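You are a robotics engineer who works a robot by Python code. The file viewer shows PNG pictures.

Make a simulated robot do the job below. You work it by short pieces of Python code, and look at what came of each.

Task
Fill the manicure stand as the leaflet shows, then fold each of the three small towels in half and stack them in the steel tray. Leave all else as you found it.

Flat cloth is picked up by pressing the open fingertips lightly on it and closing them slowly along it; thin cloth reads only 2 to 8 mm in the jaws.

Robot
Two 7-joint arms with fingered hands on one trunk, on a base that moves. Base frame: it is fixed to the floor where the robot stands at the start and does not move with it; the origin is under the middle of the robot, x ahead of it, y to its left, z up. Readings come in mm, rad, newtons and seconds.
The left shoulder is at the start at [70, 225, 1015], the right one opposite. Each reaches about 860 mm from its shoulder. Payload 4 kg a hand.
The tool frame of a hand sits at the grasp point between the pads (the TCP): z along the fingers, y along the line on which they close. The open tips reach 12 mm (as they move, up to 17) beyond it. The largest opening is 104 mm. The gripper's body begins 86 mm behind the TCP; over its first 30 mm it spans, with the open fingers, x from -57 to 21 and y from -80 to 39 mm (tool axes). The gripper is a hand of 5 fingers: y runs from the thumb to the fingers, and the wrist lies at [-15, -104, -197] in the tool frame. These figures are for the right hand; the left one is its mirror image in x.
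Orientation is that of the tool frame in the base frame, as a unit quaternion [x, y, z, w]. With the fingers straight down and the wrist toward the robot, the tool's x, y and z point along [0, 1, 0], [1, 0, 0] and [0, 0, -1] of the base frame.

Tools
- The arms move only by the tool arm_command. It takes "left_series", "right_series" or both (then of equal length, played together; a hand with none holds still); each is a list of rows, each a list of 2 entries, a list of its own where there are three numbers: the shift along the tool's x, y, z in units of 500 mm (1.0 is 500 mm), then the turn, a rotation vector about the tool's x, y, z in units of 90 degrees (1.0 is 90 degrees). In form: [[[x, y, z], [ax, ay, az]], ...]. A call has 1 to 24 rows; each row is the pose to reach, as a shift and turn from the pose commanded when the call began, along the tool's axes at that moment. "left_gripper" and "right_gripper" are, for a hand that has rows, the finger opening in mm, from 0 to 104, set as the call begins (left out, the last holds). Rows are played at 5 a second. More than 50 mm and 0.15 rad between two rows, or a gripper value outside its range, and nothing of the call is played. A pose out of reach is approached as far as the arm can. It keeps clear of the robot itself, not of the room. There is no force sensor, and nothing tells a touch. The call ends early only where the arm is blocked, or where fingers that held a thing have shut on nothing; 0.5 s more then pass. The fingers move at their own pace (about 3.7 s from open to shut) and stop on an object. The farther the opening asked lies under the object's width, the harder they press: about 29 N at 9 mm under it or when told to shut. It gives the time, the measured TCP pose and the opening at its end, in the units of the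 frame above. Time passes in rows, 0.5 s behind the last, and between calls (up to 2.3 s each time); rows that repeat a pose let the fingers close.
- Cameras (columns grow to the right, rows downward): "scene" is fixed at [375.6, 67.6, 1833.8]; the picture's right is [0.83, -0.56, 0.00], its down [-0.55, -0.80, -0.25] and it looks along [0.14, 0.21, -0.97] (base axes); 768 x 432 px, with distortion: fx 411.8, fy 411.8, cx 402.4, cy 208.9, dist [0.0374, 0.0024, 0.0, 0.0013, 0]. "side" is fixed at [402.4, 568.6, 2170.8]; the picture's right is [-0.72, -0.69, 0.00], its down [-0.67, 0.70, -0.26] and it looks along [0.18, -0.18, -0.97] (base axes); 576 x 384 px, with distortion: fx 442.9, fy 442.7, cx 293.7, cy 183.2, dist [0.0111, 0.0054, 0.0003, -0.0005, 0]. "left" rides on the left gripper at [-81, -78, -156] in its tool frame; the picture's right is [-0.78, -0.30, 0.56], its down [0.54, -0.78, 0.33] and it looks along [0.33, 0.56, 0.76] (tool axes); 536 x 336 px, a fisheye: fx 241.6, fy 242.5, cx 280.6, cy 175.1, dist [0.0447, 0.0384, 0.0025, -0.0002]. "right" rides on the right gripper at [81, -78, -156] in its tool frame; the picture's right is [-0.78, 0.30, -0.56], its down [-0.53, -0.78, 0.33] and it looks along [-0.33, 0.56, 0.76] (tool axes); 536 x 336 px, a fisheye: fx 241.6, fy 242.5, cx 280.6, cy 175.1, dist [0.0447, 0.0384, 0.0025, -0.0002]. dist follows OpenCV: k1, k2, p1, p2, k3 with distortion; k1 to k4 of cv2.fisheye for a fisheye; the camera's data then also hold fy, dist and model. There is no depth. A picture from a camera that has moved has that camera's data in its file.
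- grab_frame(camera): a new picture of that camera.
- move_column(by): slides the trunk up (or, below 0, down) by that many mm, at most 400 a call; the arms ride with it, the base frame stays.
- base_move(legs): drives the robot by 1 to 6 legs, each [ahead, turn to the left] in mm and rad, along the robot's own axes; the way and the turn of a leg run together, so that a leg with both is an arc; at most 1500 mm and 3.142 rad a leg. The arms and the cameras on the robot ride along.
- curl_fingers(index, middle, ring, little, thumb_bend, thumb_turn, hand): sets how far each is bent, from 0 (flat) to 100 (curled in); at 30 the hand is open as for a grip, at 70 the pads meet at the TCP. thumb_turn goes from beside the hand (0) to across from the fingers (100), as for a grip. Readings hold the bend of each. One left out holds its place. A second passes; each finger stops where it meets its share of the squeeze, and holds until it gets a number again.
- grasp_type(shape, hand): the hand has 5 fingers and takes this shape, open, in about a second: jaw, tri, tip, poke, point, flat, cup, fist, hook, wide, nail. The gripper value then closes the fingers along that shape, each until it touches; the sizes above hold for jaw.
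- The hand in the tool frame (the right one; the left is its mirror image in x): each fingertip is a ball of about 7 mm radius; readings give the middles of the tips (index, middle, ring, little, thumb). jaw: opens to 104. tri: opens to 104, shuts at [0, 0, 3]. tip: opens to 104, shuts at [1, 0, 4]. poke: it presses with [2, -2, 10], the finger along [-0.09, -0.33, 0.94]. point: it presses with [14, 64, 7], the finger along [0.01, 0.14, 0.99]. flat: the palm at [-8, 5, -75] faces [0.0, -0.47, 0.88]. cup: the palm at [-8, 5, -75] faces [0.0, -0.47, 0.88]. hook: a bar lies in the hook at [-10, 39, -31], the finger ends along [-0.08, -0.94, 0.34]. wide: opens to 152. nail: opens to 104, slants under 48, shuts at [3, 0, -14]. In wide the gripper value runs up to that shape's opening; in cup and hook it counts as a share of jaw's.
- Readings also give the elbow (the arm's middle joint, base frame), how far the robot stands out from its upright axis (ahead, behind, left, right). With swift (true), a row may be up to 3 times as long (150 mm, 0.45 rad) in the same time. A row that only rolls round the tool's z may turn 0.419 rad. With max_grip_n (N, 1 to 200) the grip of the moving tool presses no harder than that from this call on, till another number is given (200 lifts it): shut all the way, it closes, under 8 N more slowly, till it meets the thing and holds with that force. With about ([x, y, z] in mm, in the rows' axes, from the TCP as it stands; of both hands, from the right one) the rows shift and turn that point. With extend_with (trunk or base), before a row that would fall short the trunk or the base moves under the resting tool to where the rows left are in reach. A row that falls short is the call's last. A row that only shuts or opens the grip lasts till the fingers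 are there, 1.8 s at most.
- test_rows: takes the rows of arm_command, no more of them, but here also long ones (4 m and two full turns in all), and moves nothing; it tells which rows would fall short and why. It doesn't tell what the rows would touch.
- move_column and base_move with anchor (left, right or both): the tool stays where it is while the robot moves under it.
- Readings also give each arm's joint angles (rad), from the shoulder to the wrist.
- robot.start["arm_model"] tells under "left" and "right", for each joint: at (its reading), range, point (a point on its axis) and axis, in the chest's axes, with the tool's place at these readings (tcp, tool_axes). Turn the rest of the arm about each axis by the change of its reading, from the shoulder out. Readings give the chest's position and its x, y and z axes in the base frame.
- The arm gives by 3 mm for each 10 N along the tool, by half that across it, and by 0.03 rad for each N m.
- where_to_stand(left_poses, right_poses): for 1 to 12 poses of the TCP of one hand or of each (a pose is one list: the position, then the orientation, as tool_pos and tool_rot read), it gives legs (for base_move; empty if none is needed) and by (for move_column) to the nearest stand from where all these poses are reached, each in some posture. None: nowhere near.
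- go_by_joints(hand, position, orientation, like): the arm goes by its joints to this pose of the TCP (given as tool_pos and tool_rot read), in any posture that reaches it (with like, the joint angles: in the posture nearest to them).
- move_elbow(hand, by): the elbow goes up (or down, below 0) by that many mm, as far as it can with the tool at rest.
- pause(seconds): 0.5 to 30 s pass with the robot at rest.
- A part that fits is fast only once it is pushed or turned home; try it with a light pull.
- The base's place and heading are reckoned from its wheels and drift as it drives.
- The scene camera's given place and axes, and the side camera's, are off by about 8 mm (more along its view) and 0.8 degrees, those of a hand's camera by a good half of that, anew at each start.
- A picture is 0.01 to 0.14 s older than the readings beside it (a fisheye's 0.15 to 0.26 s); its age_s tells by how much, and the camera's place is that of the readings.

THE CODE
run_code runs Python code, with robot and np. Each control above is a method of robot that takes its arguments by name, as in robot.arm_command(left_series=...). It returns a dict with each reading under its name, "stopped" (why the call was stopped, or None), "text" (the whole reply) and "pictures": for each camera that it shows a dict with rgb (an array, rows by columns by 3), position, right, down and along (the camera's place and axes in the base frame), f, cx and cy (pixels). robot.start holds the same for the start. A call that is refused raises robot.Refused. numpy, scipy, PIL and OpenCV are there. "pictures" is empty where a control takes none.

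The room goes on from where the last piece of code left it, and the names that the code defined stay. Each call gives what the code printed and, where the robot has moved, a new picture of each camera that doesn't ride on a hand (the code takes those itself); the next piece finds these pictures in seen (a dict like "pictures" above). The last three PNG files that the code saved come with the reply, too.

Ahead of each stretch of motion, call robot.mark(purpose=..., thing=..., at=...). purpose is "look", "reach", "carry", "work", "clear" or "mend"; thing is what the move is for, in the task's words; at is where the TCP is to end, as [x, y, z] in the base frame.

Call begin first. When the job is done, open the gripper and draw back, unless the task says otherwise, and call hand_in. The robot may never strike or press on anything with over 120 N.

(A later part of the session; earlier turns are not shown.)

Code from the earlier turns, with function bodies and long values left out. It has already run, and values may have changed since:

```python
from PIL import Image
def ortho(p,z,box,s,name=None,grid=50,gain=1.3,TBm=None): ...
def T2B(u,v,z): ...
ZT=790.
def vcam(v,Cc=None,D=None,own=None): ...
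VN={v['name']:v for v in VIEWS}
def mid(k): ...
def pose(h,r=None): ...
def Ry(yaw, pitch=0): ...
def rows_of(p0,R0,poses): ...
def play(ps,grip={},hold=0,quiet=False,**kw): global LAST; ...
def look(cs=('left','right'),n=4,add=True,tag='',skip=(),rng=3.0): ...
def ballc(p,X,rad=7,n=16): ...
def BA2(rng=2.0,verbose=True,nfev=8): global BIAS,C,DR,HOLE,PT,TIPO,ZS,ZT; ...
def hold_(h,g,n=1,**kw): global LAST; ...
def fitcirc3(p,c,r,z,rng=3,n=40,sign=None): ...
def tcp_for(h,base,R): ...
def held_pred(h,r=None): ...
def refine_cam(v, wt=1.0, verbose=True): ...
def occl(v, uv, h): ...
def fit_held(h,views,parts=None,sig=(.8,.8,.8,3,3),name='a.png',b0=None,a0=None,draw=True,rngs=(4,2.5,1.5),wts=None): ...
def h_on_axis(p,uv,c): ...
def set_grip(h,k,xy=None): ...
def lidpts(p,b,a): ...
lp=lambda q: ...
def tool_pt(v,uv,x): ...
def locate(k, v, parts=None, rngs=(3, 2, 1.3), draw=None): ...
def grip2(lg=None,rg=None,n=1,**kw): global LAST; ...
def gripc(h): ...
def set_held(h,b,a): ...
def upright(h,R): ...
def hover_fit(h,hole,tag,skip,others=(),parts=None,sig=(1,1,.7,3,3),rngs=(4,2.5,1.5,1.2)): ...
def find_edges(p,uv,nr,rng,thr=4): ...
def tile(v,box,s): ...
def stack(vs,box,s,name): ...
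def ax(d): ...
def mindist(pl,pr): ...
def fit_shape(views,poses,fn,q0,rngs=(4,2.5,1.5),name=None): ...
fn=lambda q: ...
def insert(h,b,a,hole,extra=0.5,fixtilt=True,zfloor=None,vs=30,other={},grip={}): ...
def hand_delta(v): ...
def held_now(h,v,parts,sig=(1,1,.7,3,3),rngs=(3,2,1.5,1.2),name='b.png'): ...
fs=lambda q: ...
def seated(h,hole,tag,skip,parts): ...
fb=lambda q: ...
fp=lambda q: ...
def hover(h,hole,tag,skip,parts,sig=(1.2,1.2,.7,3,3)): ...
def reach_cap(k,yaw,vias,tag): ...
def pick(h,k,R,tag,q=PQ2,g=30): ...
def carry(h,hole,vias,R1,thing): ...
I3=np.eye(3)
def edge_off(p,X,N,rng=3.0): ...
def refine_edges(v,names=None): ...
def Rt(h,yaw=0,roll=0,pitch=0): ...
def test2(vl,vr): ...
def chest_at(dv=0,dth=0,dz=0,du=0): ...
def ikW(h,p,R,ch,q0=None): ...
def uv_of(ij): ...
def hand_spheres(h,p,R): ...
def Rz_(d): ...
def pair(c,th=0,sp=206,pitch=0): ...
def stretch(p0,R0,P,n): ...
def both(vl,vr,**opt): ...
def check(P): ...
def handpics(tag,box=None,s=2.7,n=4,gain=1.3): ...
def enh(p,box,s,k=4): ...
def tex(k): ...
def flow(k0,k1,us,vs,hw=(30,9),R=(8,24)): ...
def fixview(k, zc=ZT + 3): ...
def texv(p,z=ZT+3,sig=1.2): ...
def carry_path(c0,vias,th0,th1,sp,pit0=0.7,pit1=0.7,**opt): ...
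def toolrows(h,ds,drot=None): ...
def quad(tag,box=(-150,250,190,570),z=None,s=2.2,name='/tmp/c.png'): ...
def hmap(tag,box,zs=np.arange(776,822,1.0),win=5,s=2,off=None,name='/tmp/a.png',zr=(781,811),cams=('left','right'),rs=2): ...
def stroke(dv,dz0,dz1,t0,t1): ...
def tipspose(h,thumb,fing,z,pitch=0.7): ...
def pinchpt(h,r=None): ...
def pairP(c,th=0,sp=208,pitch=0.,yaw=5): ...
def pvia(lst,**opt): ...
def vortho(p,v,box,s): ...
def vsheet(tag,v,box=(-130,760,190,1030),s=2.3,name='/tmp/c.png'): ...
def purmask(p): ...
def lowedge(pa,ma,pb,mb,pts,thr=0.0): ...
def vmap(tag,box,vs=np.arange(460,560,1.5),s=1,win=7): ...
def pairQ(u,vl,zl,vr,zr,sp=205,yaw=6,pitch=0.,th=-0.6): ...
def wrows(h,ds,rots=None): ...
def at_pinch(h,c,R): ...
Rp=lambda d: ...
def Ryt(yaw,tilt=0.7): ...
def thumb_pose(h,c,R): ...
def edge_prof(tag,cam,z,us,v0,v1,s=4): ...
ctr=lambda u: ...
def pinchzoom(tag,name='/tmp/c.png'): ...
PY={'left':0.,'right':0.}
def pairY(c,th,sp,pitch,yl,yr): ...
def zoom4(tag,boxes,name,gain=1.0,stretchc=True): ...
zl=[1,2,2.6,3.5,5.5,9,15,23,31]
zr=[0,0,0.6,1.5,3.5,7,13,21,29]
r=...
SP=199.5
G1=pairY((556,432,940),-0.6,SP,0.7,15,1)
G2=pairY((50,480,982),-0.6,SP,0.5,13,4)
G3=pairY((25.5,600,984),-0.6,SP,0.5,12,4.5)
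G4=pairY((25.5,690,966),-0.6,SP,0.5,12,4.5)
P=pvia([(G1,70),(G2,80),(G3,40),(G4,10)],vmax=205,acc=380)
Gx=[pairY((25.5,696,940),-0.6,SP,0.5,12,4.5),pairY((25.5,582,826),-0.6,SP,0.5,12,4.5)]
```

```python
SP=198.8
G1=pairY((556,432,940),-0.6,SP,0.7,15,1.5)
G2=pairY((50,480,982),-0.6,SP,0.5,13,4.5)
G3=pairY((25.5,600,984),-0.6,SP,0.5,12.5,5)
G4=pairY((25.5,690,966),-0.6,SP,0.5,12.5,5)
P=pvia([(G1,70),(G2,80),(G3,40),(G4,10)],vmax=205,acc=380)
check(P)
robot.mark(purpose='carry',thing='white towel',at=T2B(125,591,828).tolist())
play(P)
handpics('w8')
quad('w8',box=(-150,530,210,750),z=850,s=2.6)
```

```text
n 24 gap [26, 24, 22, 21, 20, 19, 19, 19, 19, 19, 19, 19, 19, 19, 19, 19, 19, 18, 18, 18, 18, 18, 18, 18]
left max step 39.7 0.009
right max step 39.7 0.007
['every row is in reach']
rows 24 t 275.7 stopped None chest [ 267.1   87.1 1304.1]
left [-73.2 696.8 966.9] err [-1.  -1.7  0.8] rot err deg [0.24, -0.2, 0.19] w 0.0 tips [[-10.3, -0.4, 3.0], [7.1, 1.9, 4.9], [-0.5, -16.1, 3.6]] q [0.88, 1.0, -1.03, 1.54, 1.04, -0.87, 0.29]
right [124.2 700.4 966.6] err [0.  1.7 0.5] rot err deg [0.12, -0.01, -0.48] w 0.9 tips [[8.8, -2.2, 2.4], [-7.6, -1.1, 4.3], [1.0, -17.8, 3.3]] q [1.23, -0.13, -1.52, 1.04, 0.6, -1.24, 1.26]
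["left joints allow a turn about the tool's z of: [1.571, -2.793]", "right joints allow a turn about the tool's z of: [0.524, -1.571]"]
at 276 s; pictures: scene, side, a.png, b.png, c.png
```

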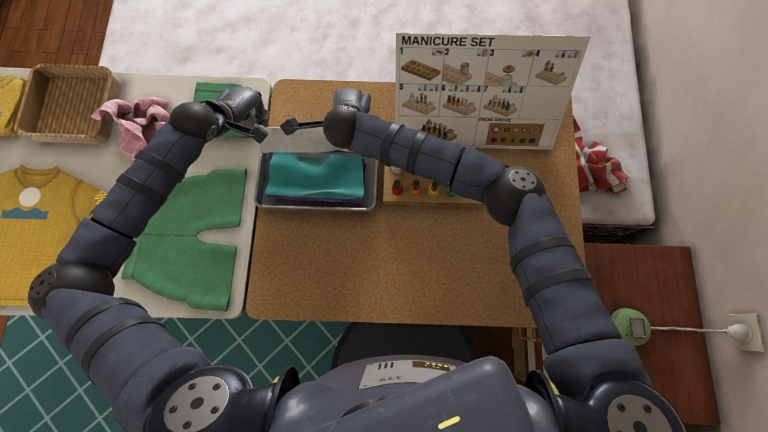

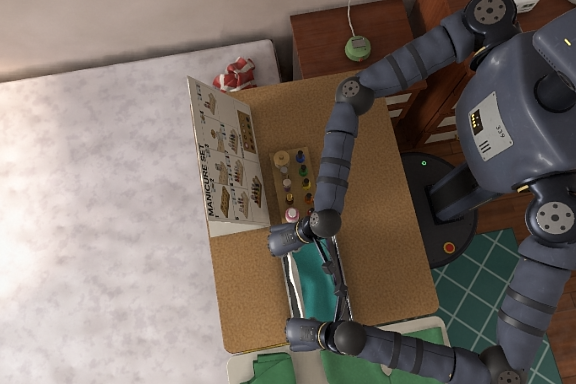

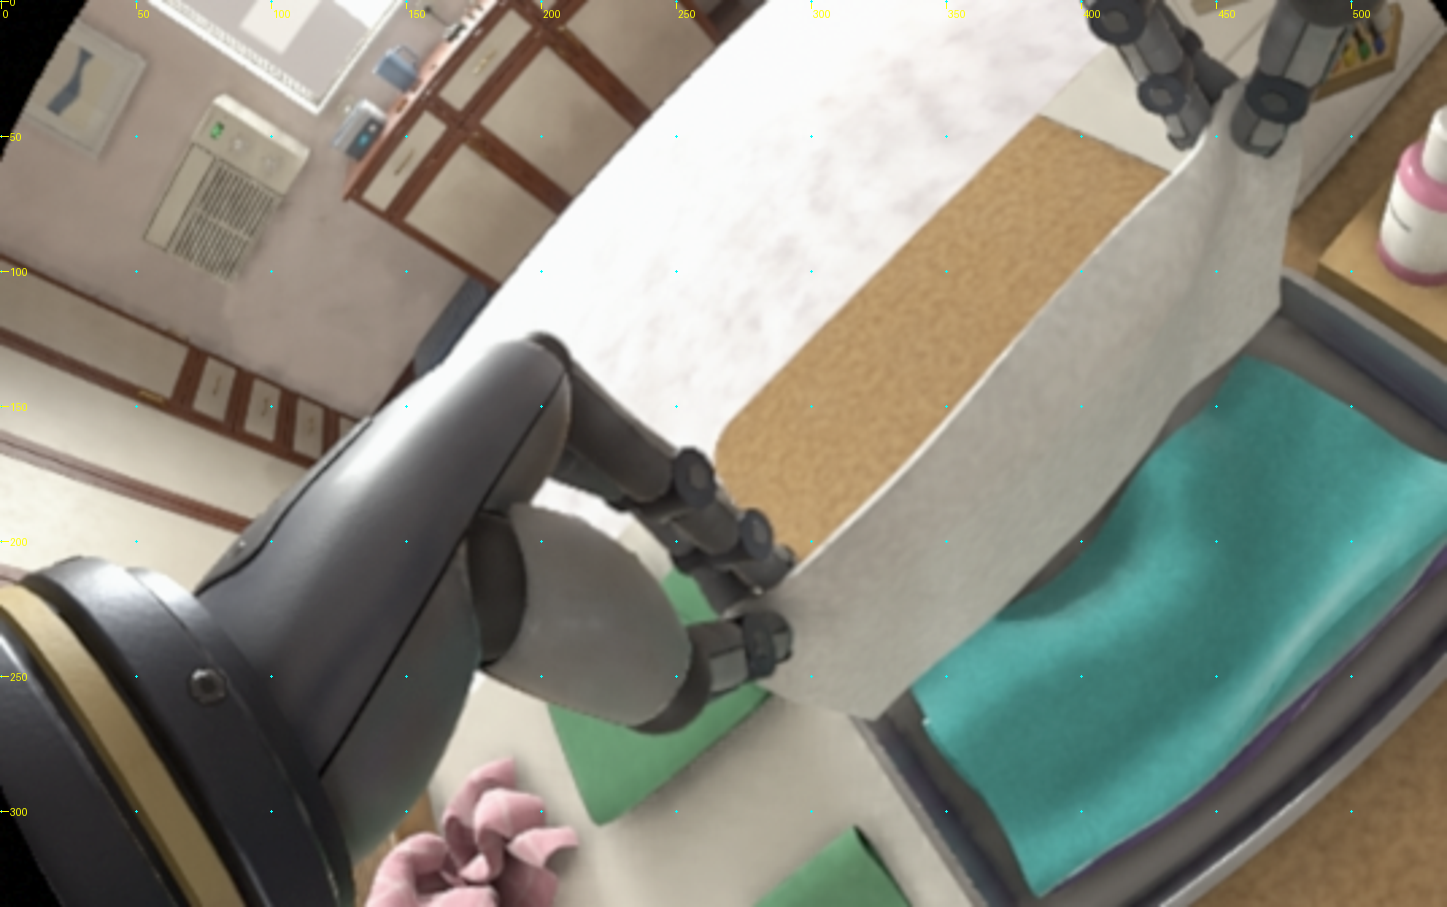

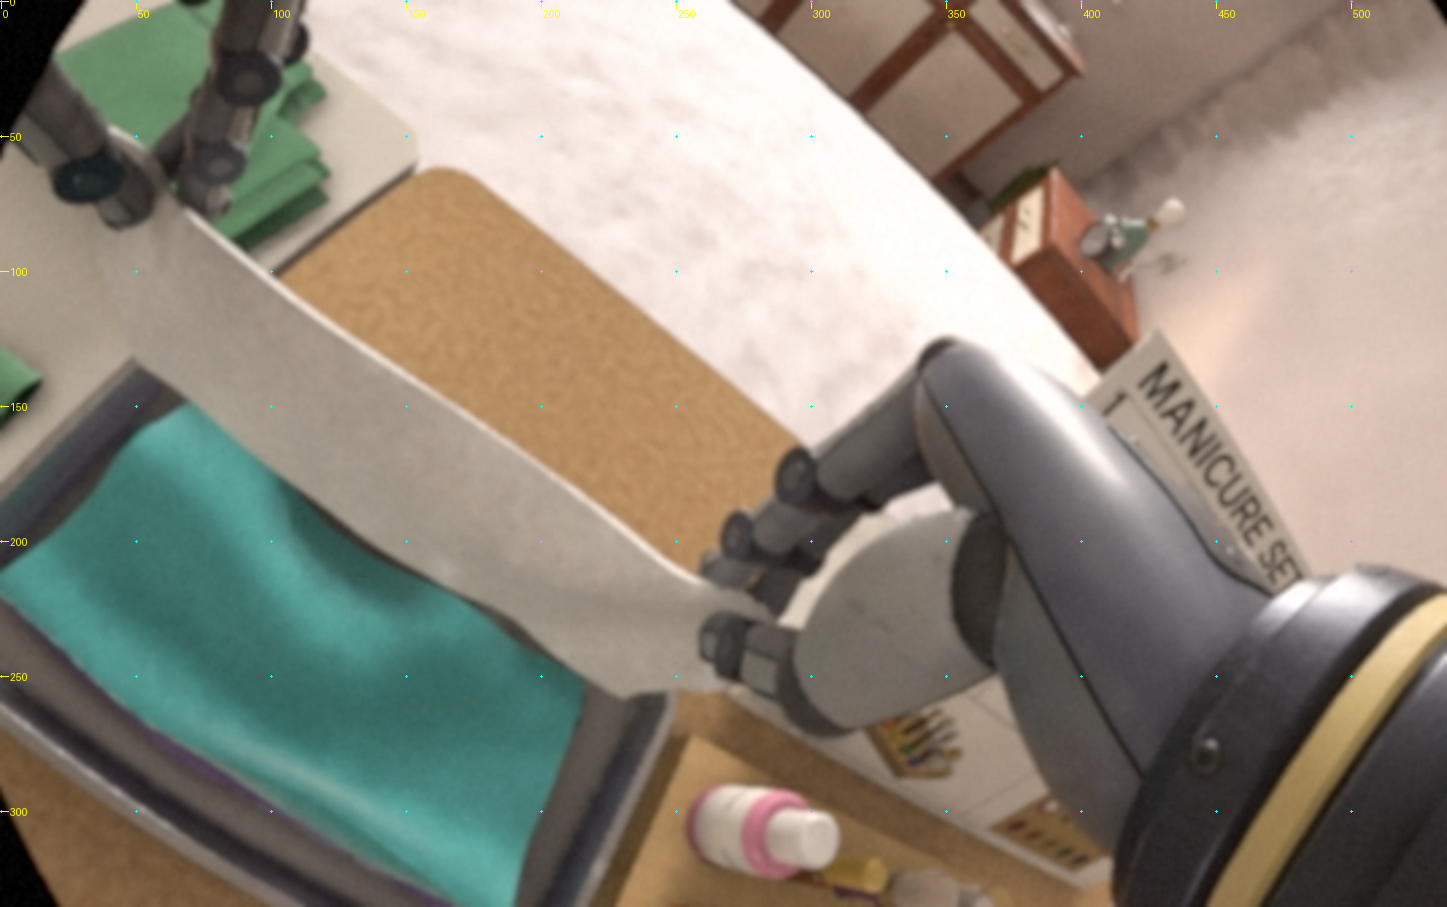

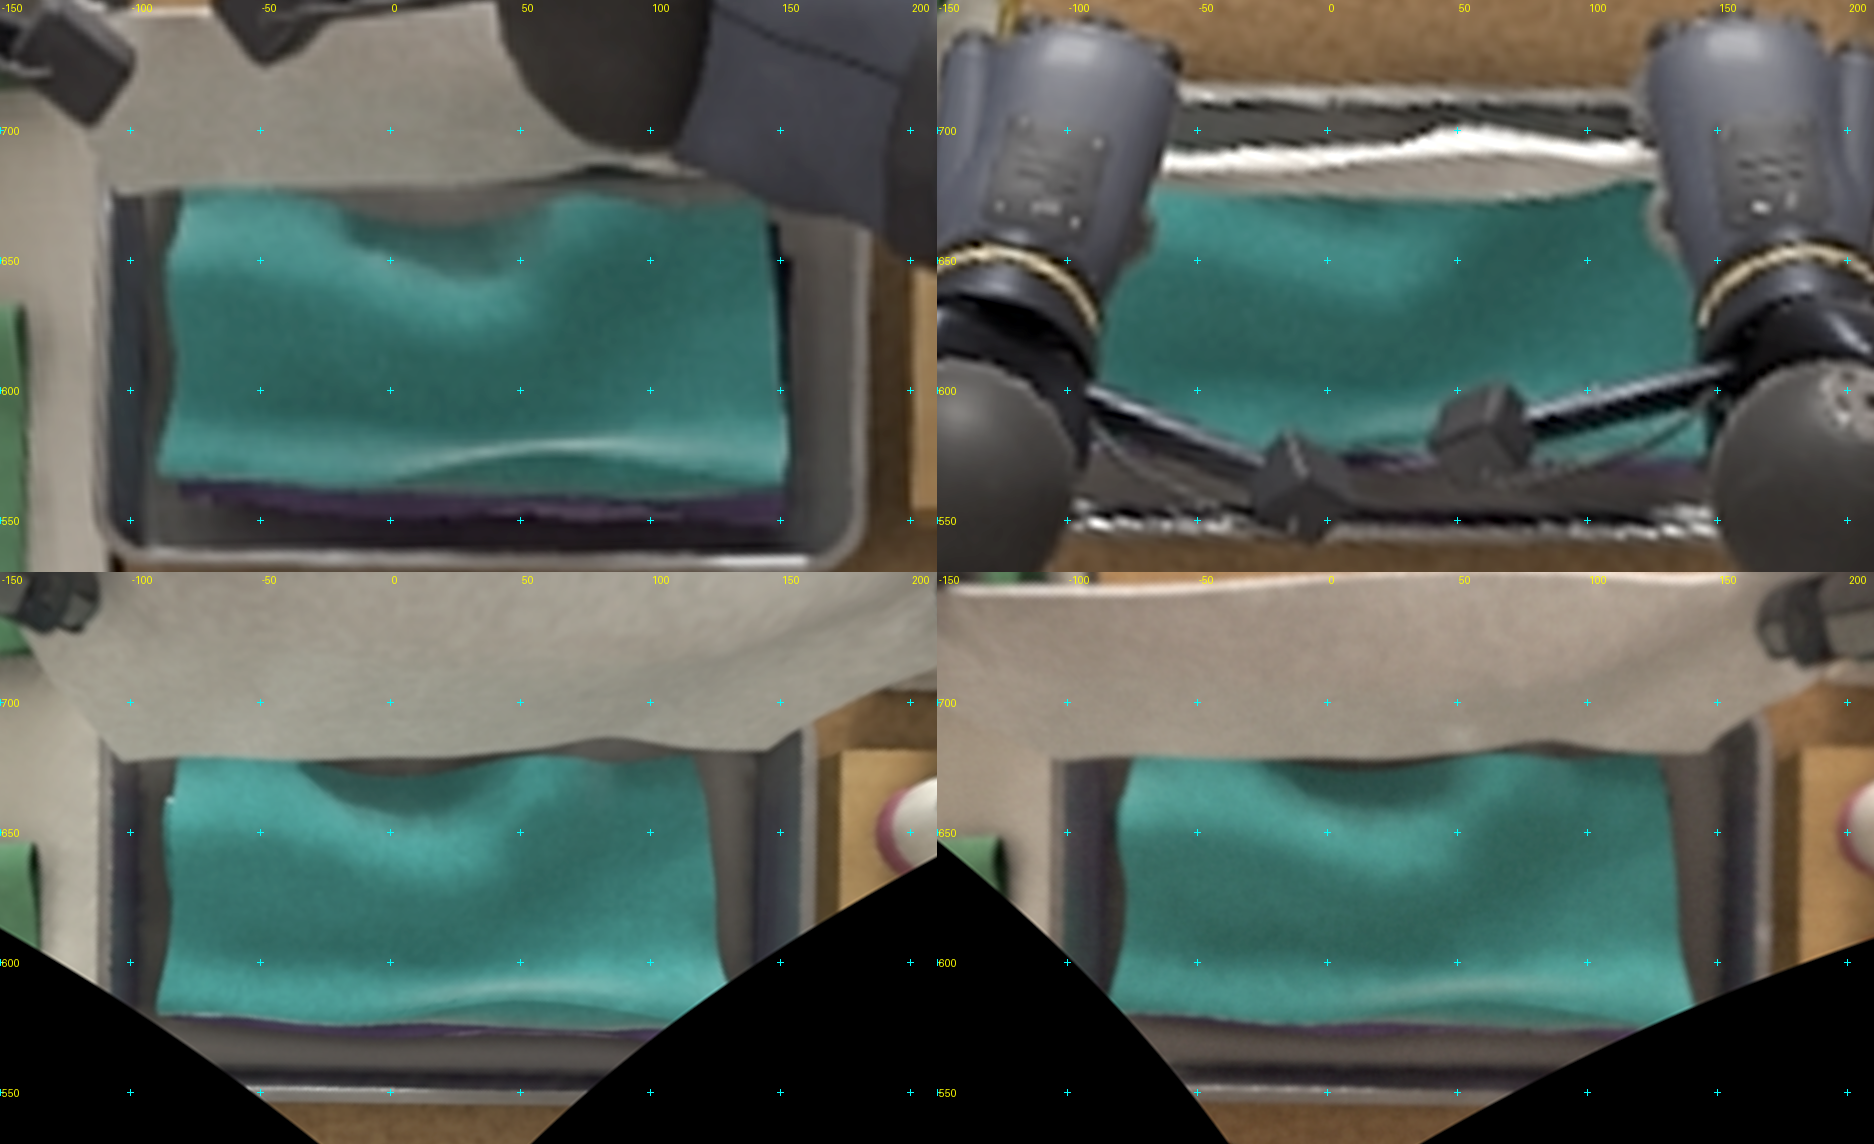

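```python
def Gw(v,z): return pairY((27,v,z),-0.8,199.3,0.5,12.5,5)
P=pvia([(Gw(696,941),12),(Gw(636,884),30),(Gw(589,837),8),(Gw(582,828),5)],vmax=85,acc=300,vend=35,dend=15)
check(P)
robot.mark(purpose='carry',thing='white towel',at=T2B(*Gw(582,828)['right'][0]).tolist())
play(P)
handpics('w9')
quad('w9',box=(-150,510,210,730),z=822,s=2.6)
```

```text
n 14 gap [19, 19, 18, 18, 18, 18, 18, 18, 19, 19, 19, 19, 19, 19]
left max step 16.1 0.005
right max step 15.9 0.003
['every row is in reach']
rows 14 t 279.4 stopped None chest [ 267.2   87.1 1304.3]
left [-71.9 591.  829.2] err [-1.   0.2  1.1] rot err deg [-0.07, 0.21, 0.13] w 0.0 tips [[-10.3, -0.4, 3.0], [6.7, -0.7, 5.3], [-0.3, -17.2, 3.3]] q [0.51, 1.08, -1.07, 1.66, 0.68, -0.56, 0.59]
right [126.6 590.2 828.8] err [ 0.7 -0.1  0.7] rot err deg [0.22, 0.02, 0.2] w 0.9 tips [[8.8, -2.2, 2.4], [-7.7, -1.8, 2.8], [1.0, -17.8, 3.3]] q [0.92, -0.08, -1.64, 1.21, 0.28, -1.25, 1.51]
["left joints allow a turn about the tool's z of: [0.175, -2.967]", "right joints allow a turn about the tool's z of: [0.524, -1.047]"]
at 279 s; pictures: scene, side, a.png, b.png, c.png
```

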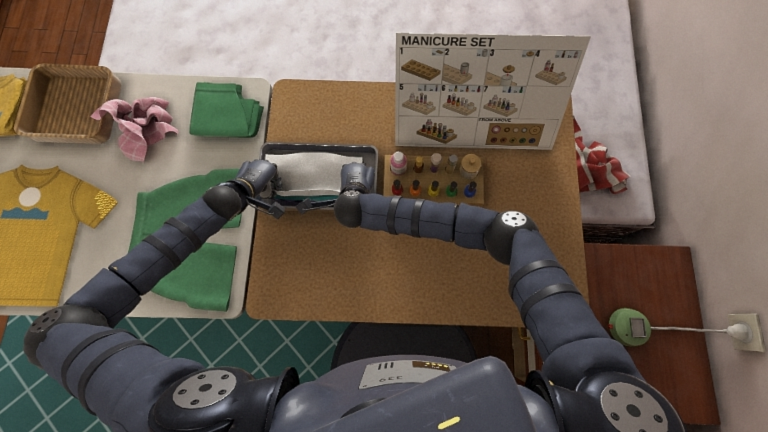

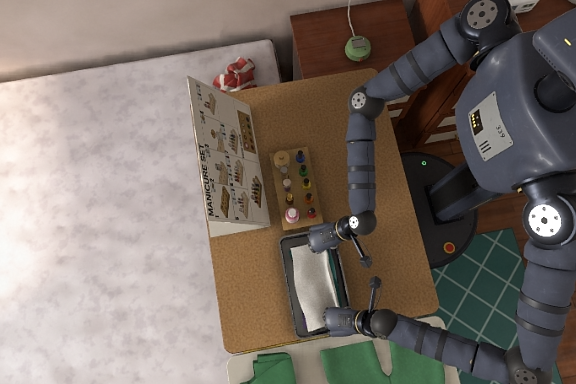

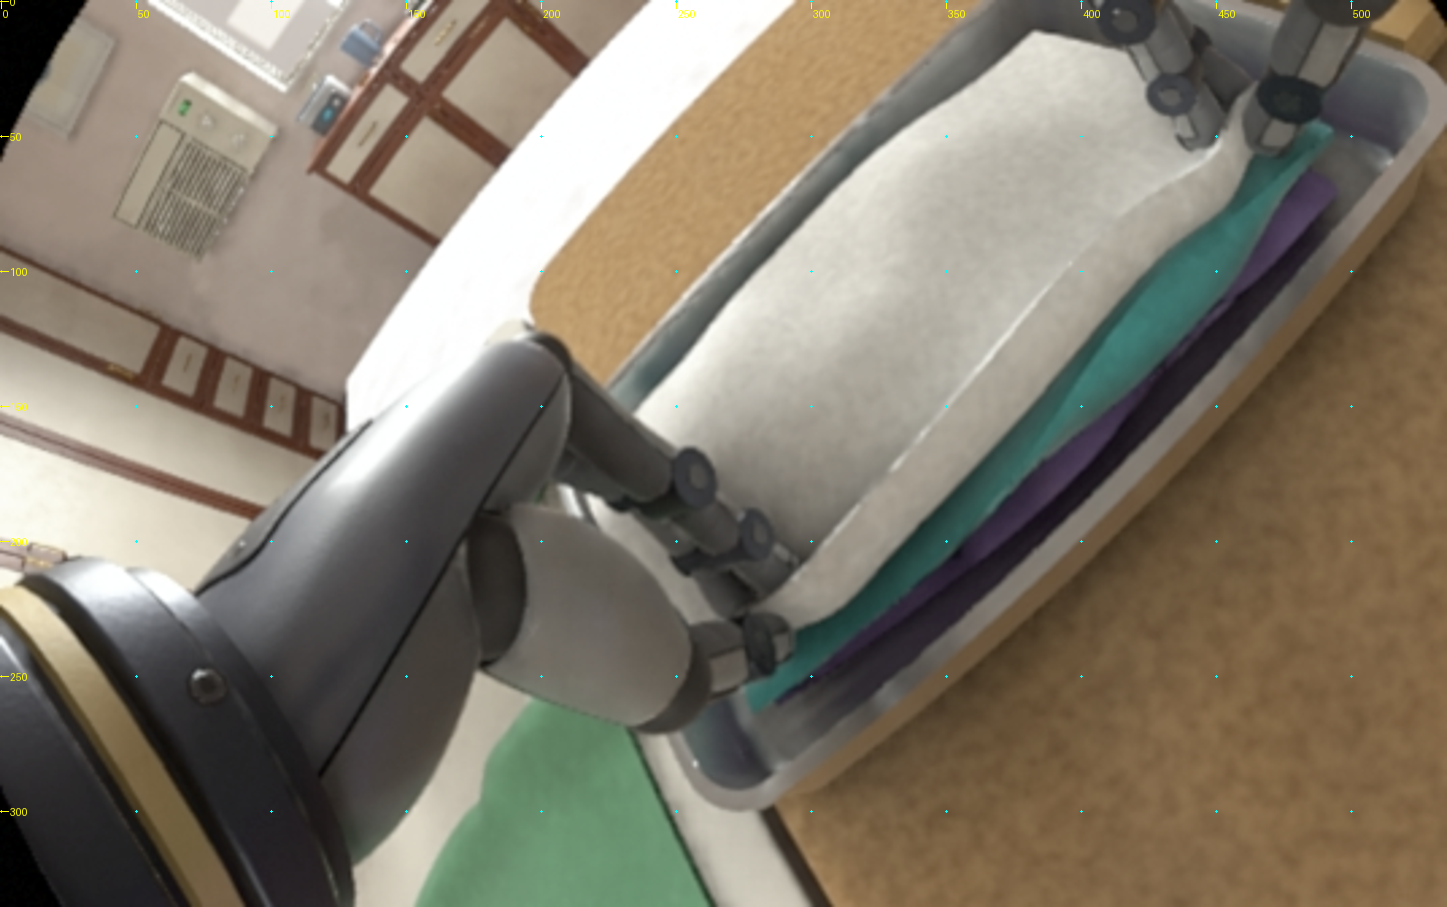

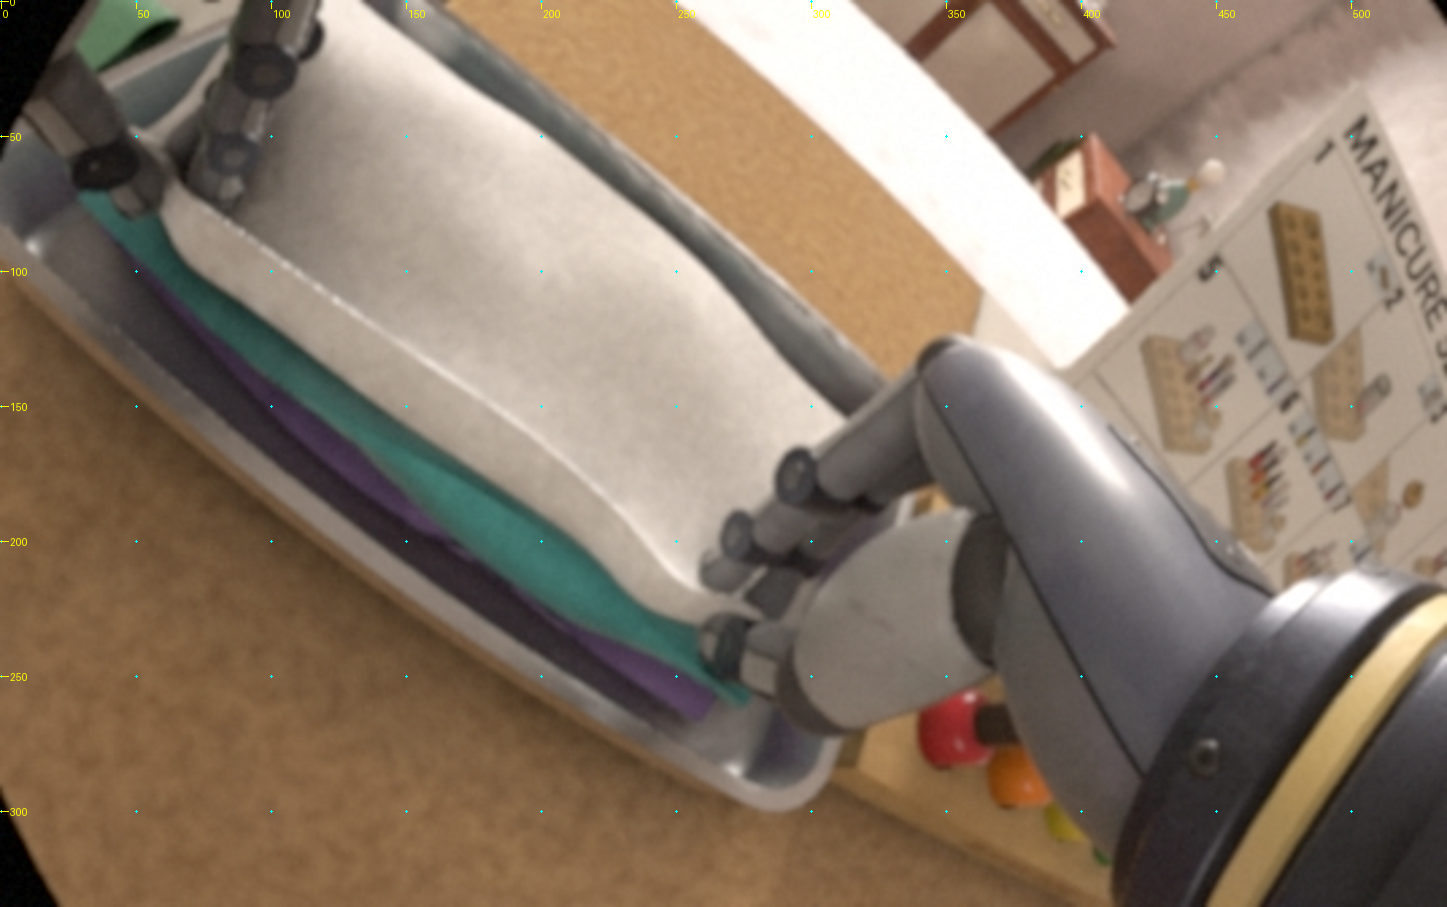

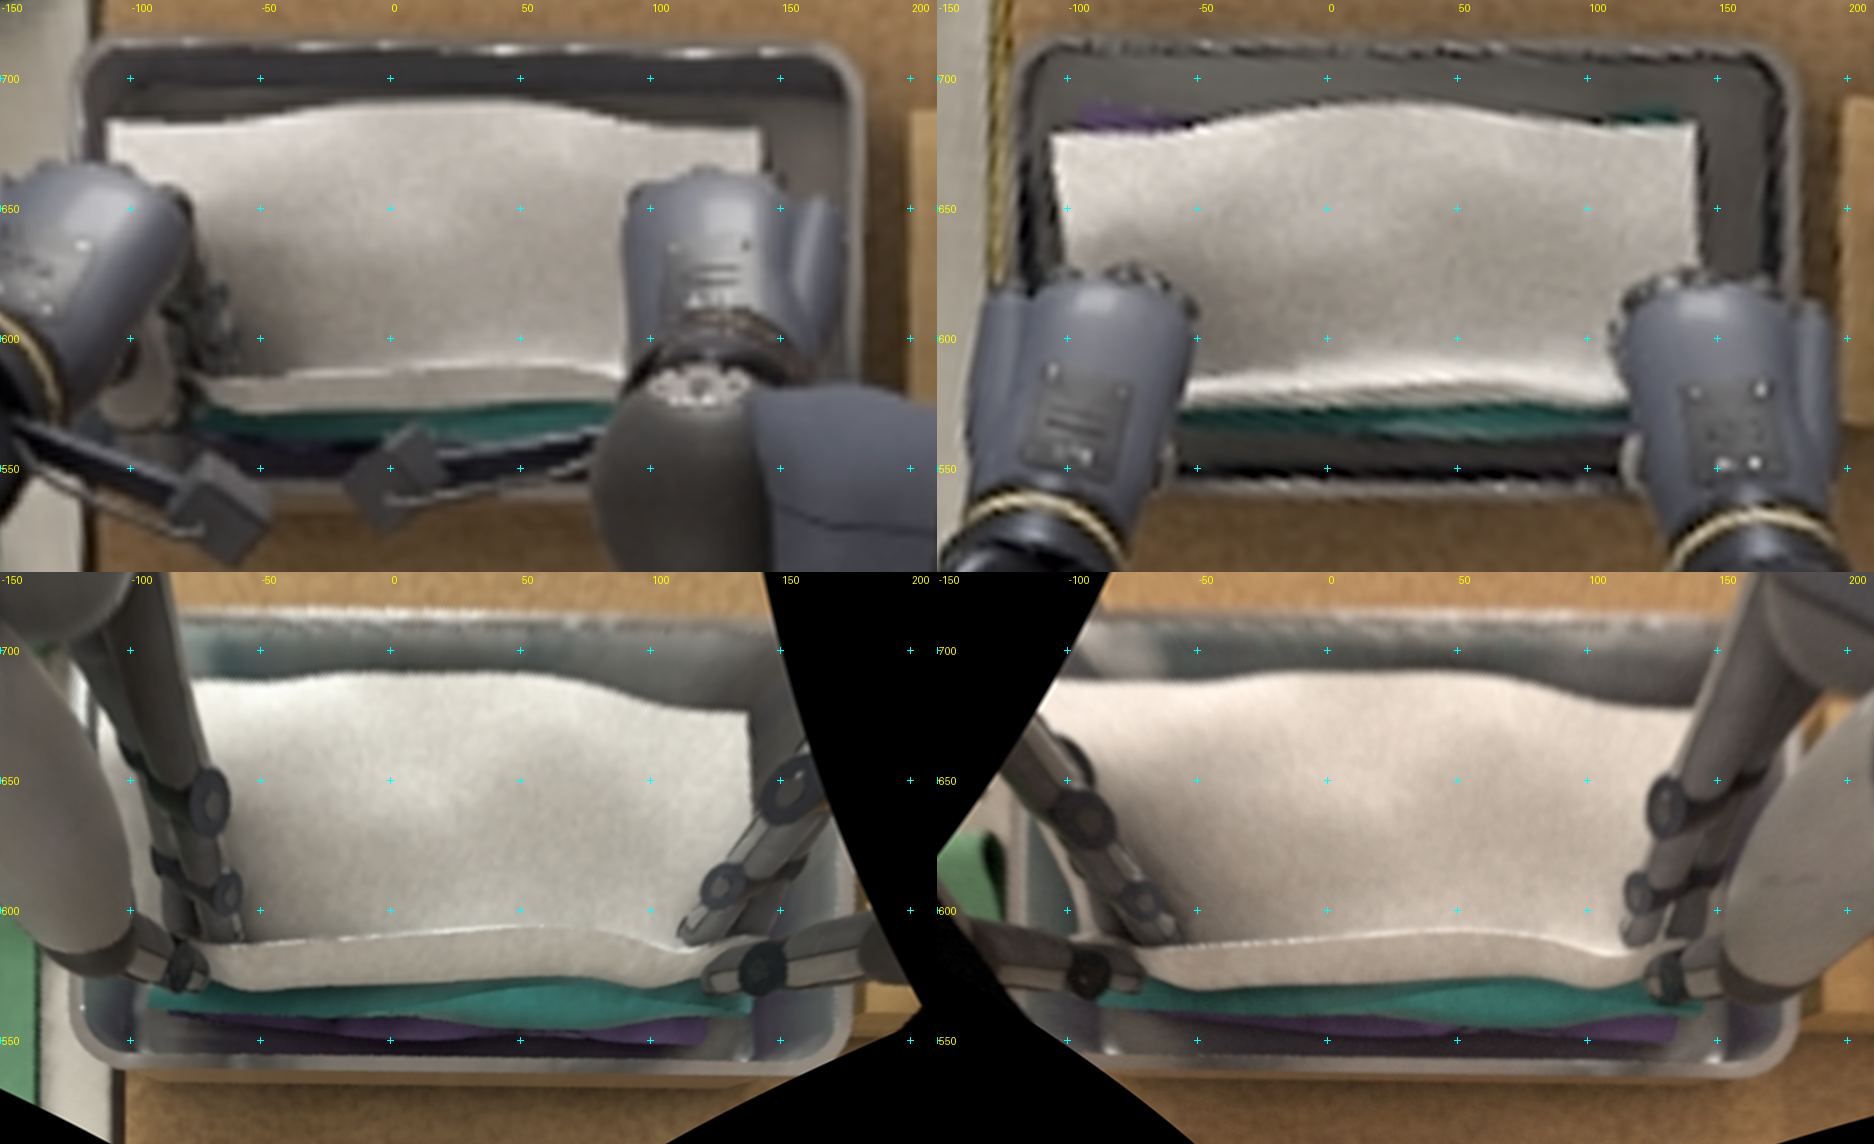

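```python
robot.mark(purpose='clear',thing='white towel',at=T2B(127,570,872).tolist())
ds=[(0,-8,0.5),(0,-14,1.5),(0,-16,4),(0,-16,12),(0,-17,26),(0,-19,42)]
dl=[(d[1]*0.2,d[1],d[2]) for d in ds]; dr=[(-d[1]*0.07,d[1],d[2]) for d in ds]
r=robot.arm_command(left_series=wrows('left',dl),right_series=wrows('right',dr),left_gripper=20,right_gripper=20); LAST=r
for h in ('left','right'): print(r['time'],r['stopped'],pose(h)[0],r[h+'_width'],[r[h+'_fingertips'][i] for i in (0,1,4)])
handpics('w10')
quad('w10',box=(-150,510,210,730),z=822,s=2.6)
```

```text
280.9 None [-75.8 571.4 870.3] 20.5 [[-7.8, 17.4, 4.4], [8.5, 17.0, 3.6], [0.2, -18.3, 3.0]]
280.9 None [128.6 571.4 870.2] 20.8 [[8.1, 18.3, 4.5], [-9.3, 17.1, 4.0], [0.2, -17.6, 2.5]]
at 281 s; pictures: scene, side, a.png, b.png, c.png
```

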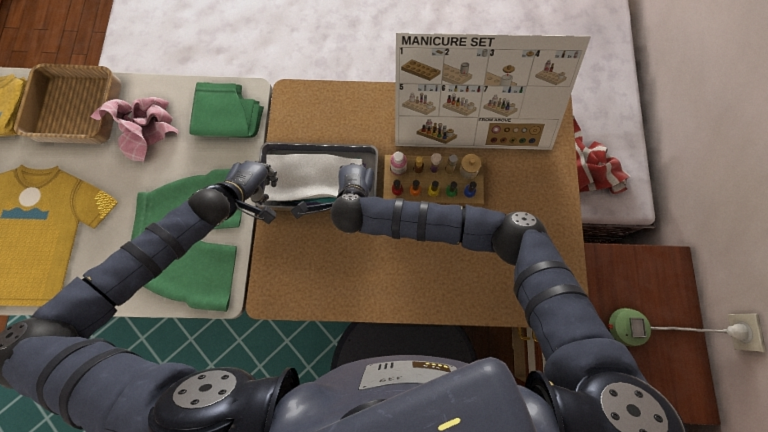

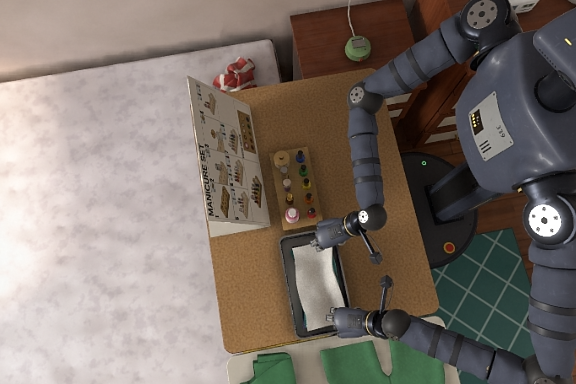

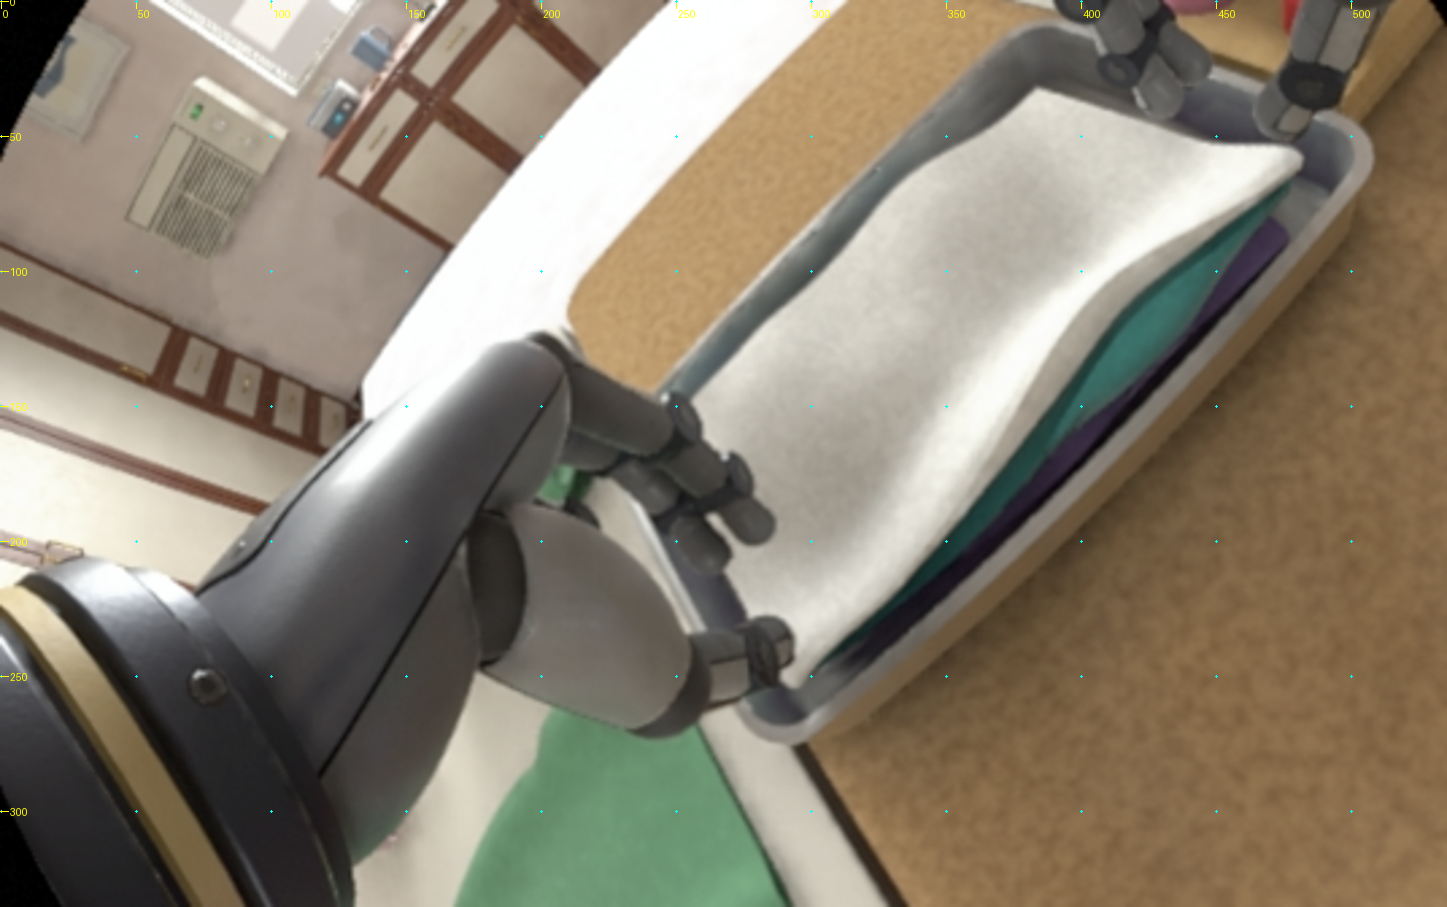

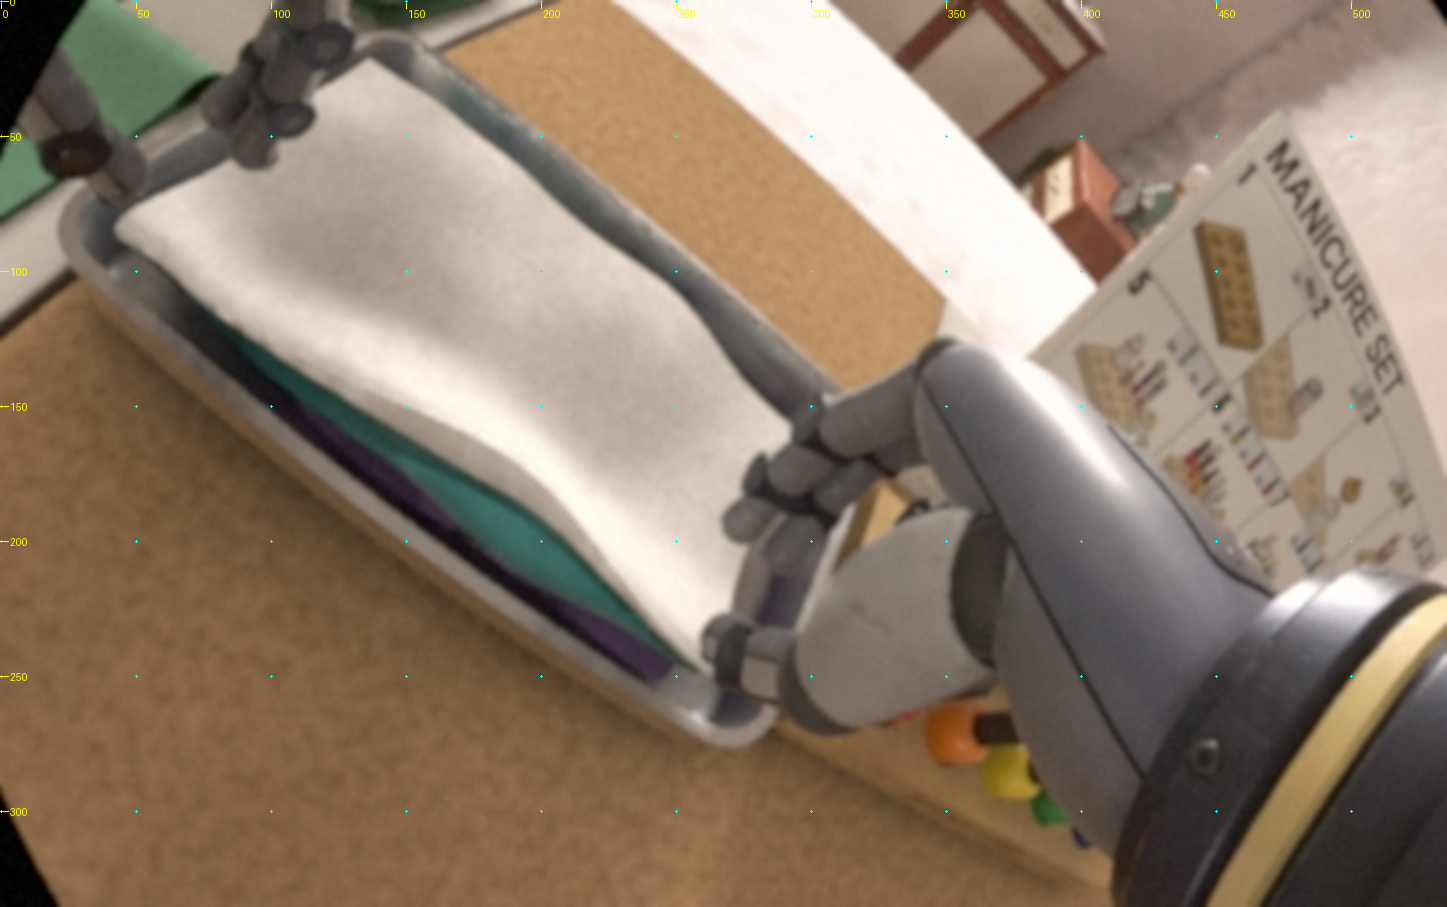

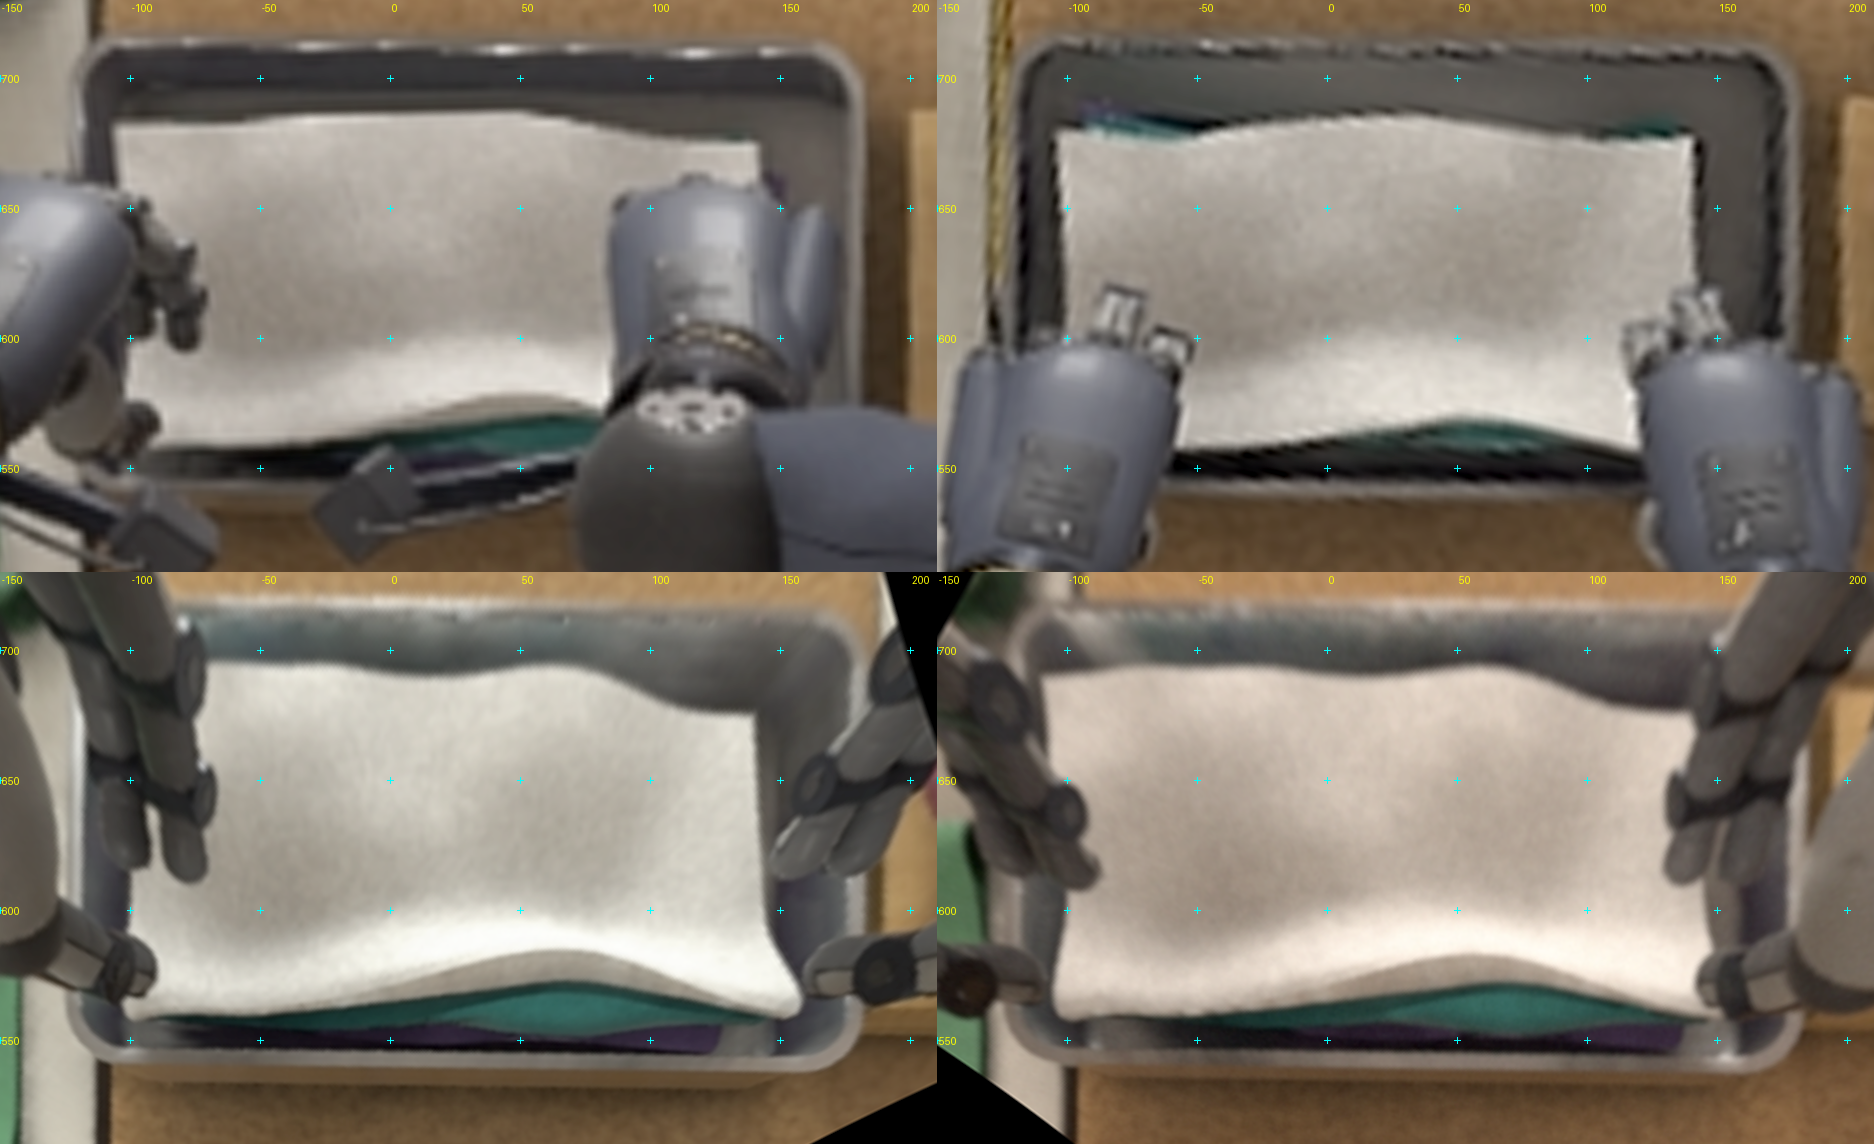

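```python
pl,Rl=pose('left'); pr,Rr=pose('right')
vl=[((-78,530,905),Ry(-16,1),40),((-70,430,930),Ry(-22,4))]
vr=[((140,520,905),Ry(10,1),40),((330,440,930),Ry(38,4))]
P=both(vl,vr,vmax=220)
check(P)
for a,b in zip(P['left'],P['right']): print(a[0],b[0])
```

```text
n 10 gap [28, 41, 69, 107, 147, 188, 230, 271, 300, 311]
left max step 24.7 0.028
right max step 33.2 0.079
['every row is in reach']
[-76.  567.7 873.5] [130.4 563.4 875.6]
[-76.4 560.2 879.6] [135.5 542.2 889.9]
[-76.9 546.2 890.4] [151.5 518.4 904.2]
[-76.7 527.6 901.2] [179.5 503.4 910.2]
[-75.9 504.9 910.8] [209.9 490.6 914.2]
[-74.2 481.4 917.3] [240.3 477.8 918.2]
[-72.5 460.6 922.4] [270.6 465.  922.2]
[-71.1 443.8 926.6] [300.8 452.3 926.2]
[-70.4 434.6 928.8] [322.  443.4 928.9]
[-70. 430. 930.] [330. 440. 930.]
at 281 s; pictures: scene, side
```

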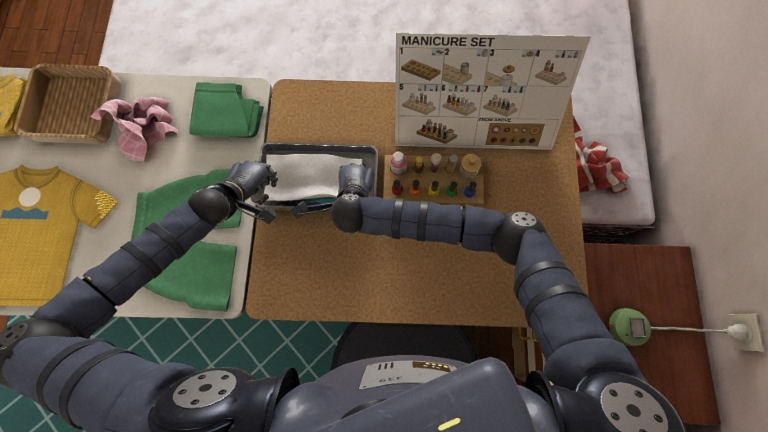

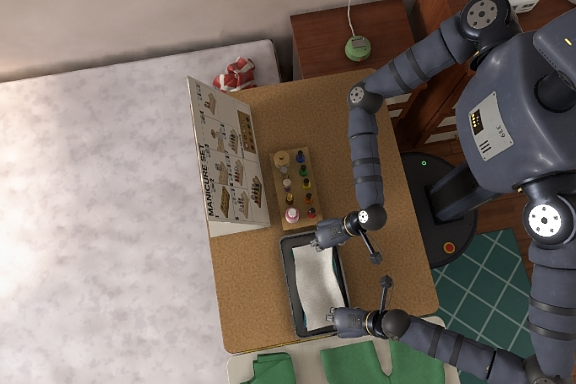

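```python
robot.mark(purpose='clear',thing='stack of towels in the steel tray',at=T2B(330,440,930).tolist())
play(P,{'left':100,'right':100})
handpics('f1',n=8)
look(['scene','side'],n=10,add=False,tag='f1')
ims=[ortho(vcam(VN[k+'f1']),820,(-150,510,480,740),2.9,None,50,1.2,TBm=I3) for k in ('scene','side')]
S=Image.new('RGB',(ims[0].size[0],ims[0].size[1]*2)); S.paste(ims[0],(0,0)); S.paste(ims[1],(0,ims[0].size[1])); S.save('/tmp/c.png')
```

```text
rows 10 t 283.3 stopped None chest [ 268.4   87.1 1305.1]
left [-69.4 430.2 930.5] err [0.6 0.2 0.5] rot err deg [-0.08, 0.08, -0.04] w 97.7 tips [[-9.6, 57.0, 2.6], [9.4, 57.4, 4.1], [0.3, -57.6, 1.7]] q [0.28, 1.68, -1.13, 2.28, 0.1, -0.36, 1.23]
right [330.  440.4 930.1] err [0.  0.4 0.1] rot err deg [-0.24, 0.15, -0.08] w 96.7 tips [[8.3, 57.4, 3.7], [-7.8, 57.3, 3.3], [0.4, -57.6, 2.4]] q [0.99, 0.83, -1.75, 2.36, 0.21, -1.08, 1.17]
["left joints allow a turn about the tool's z of: [0.175, -2.269]", "right joints allow a turn about the tool's z of: [1.047, -0.873]"]
at 283 s; pictures: scene, side, a.png, b.png, c.png
```

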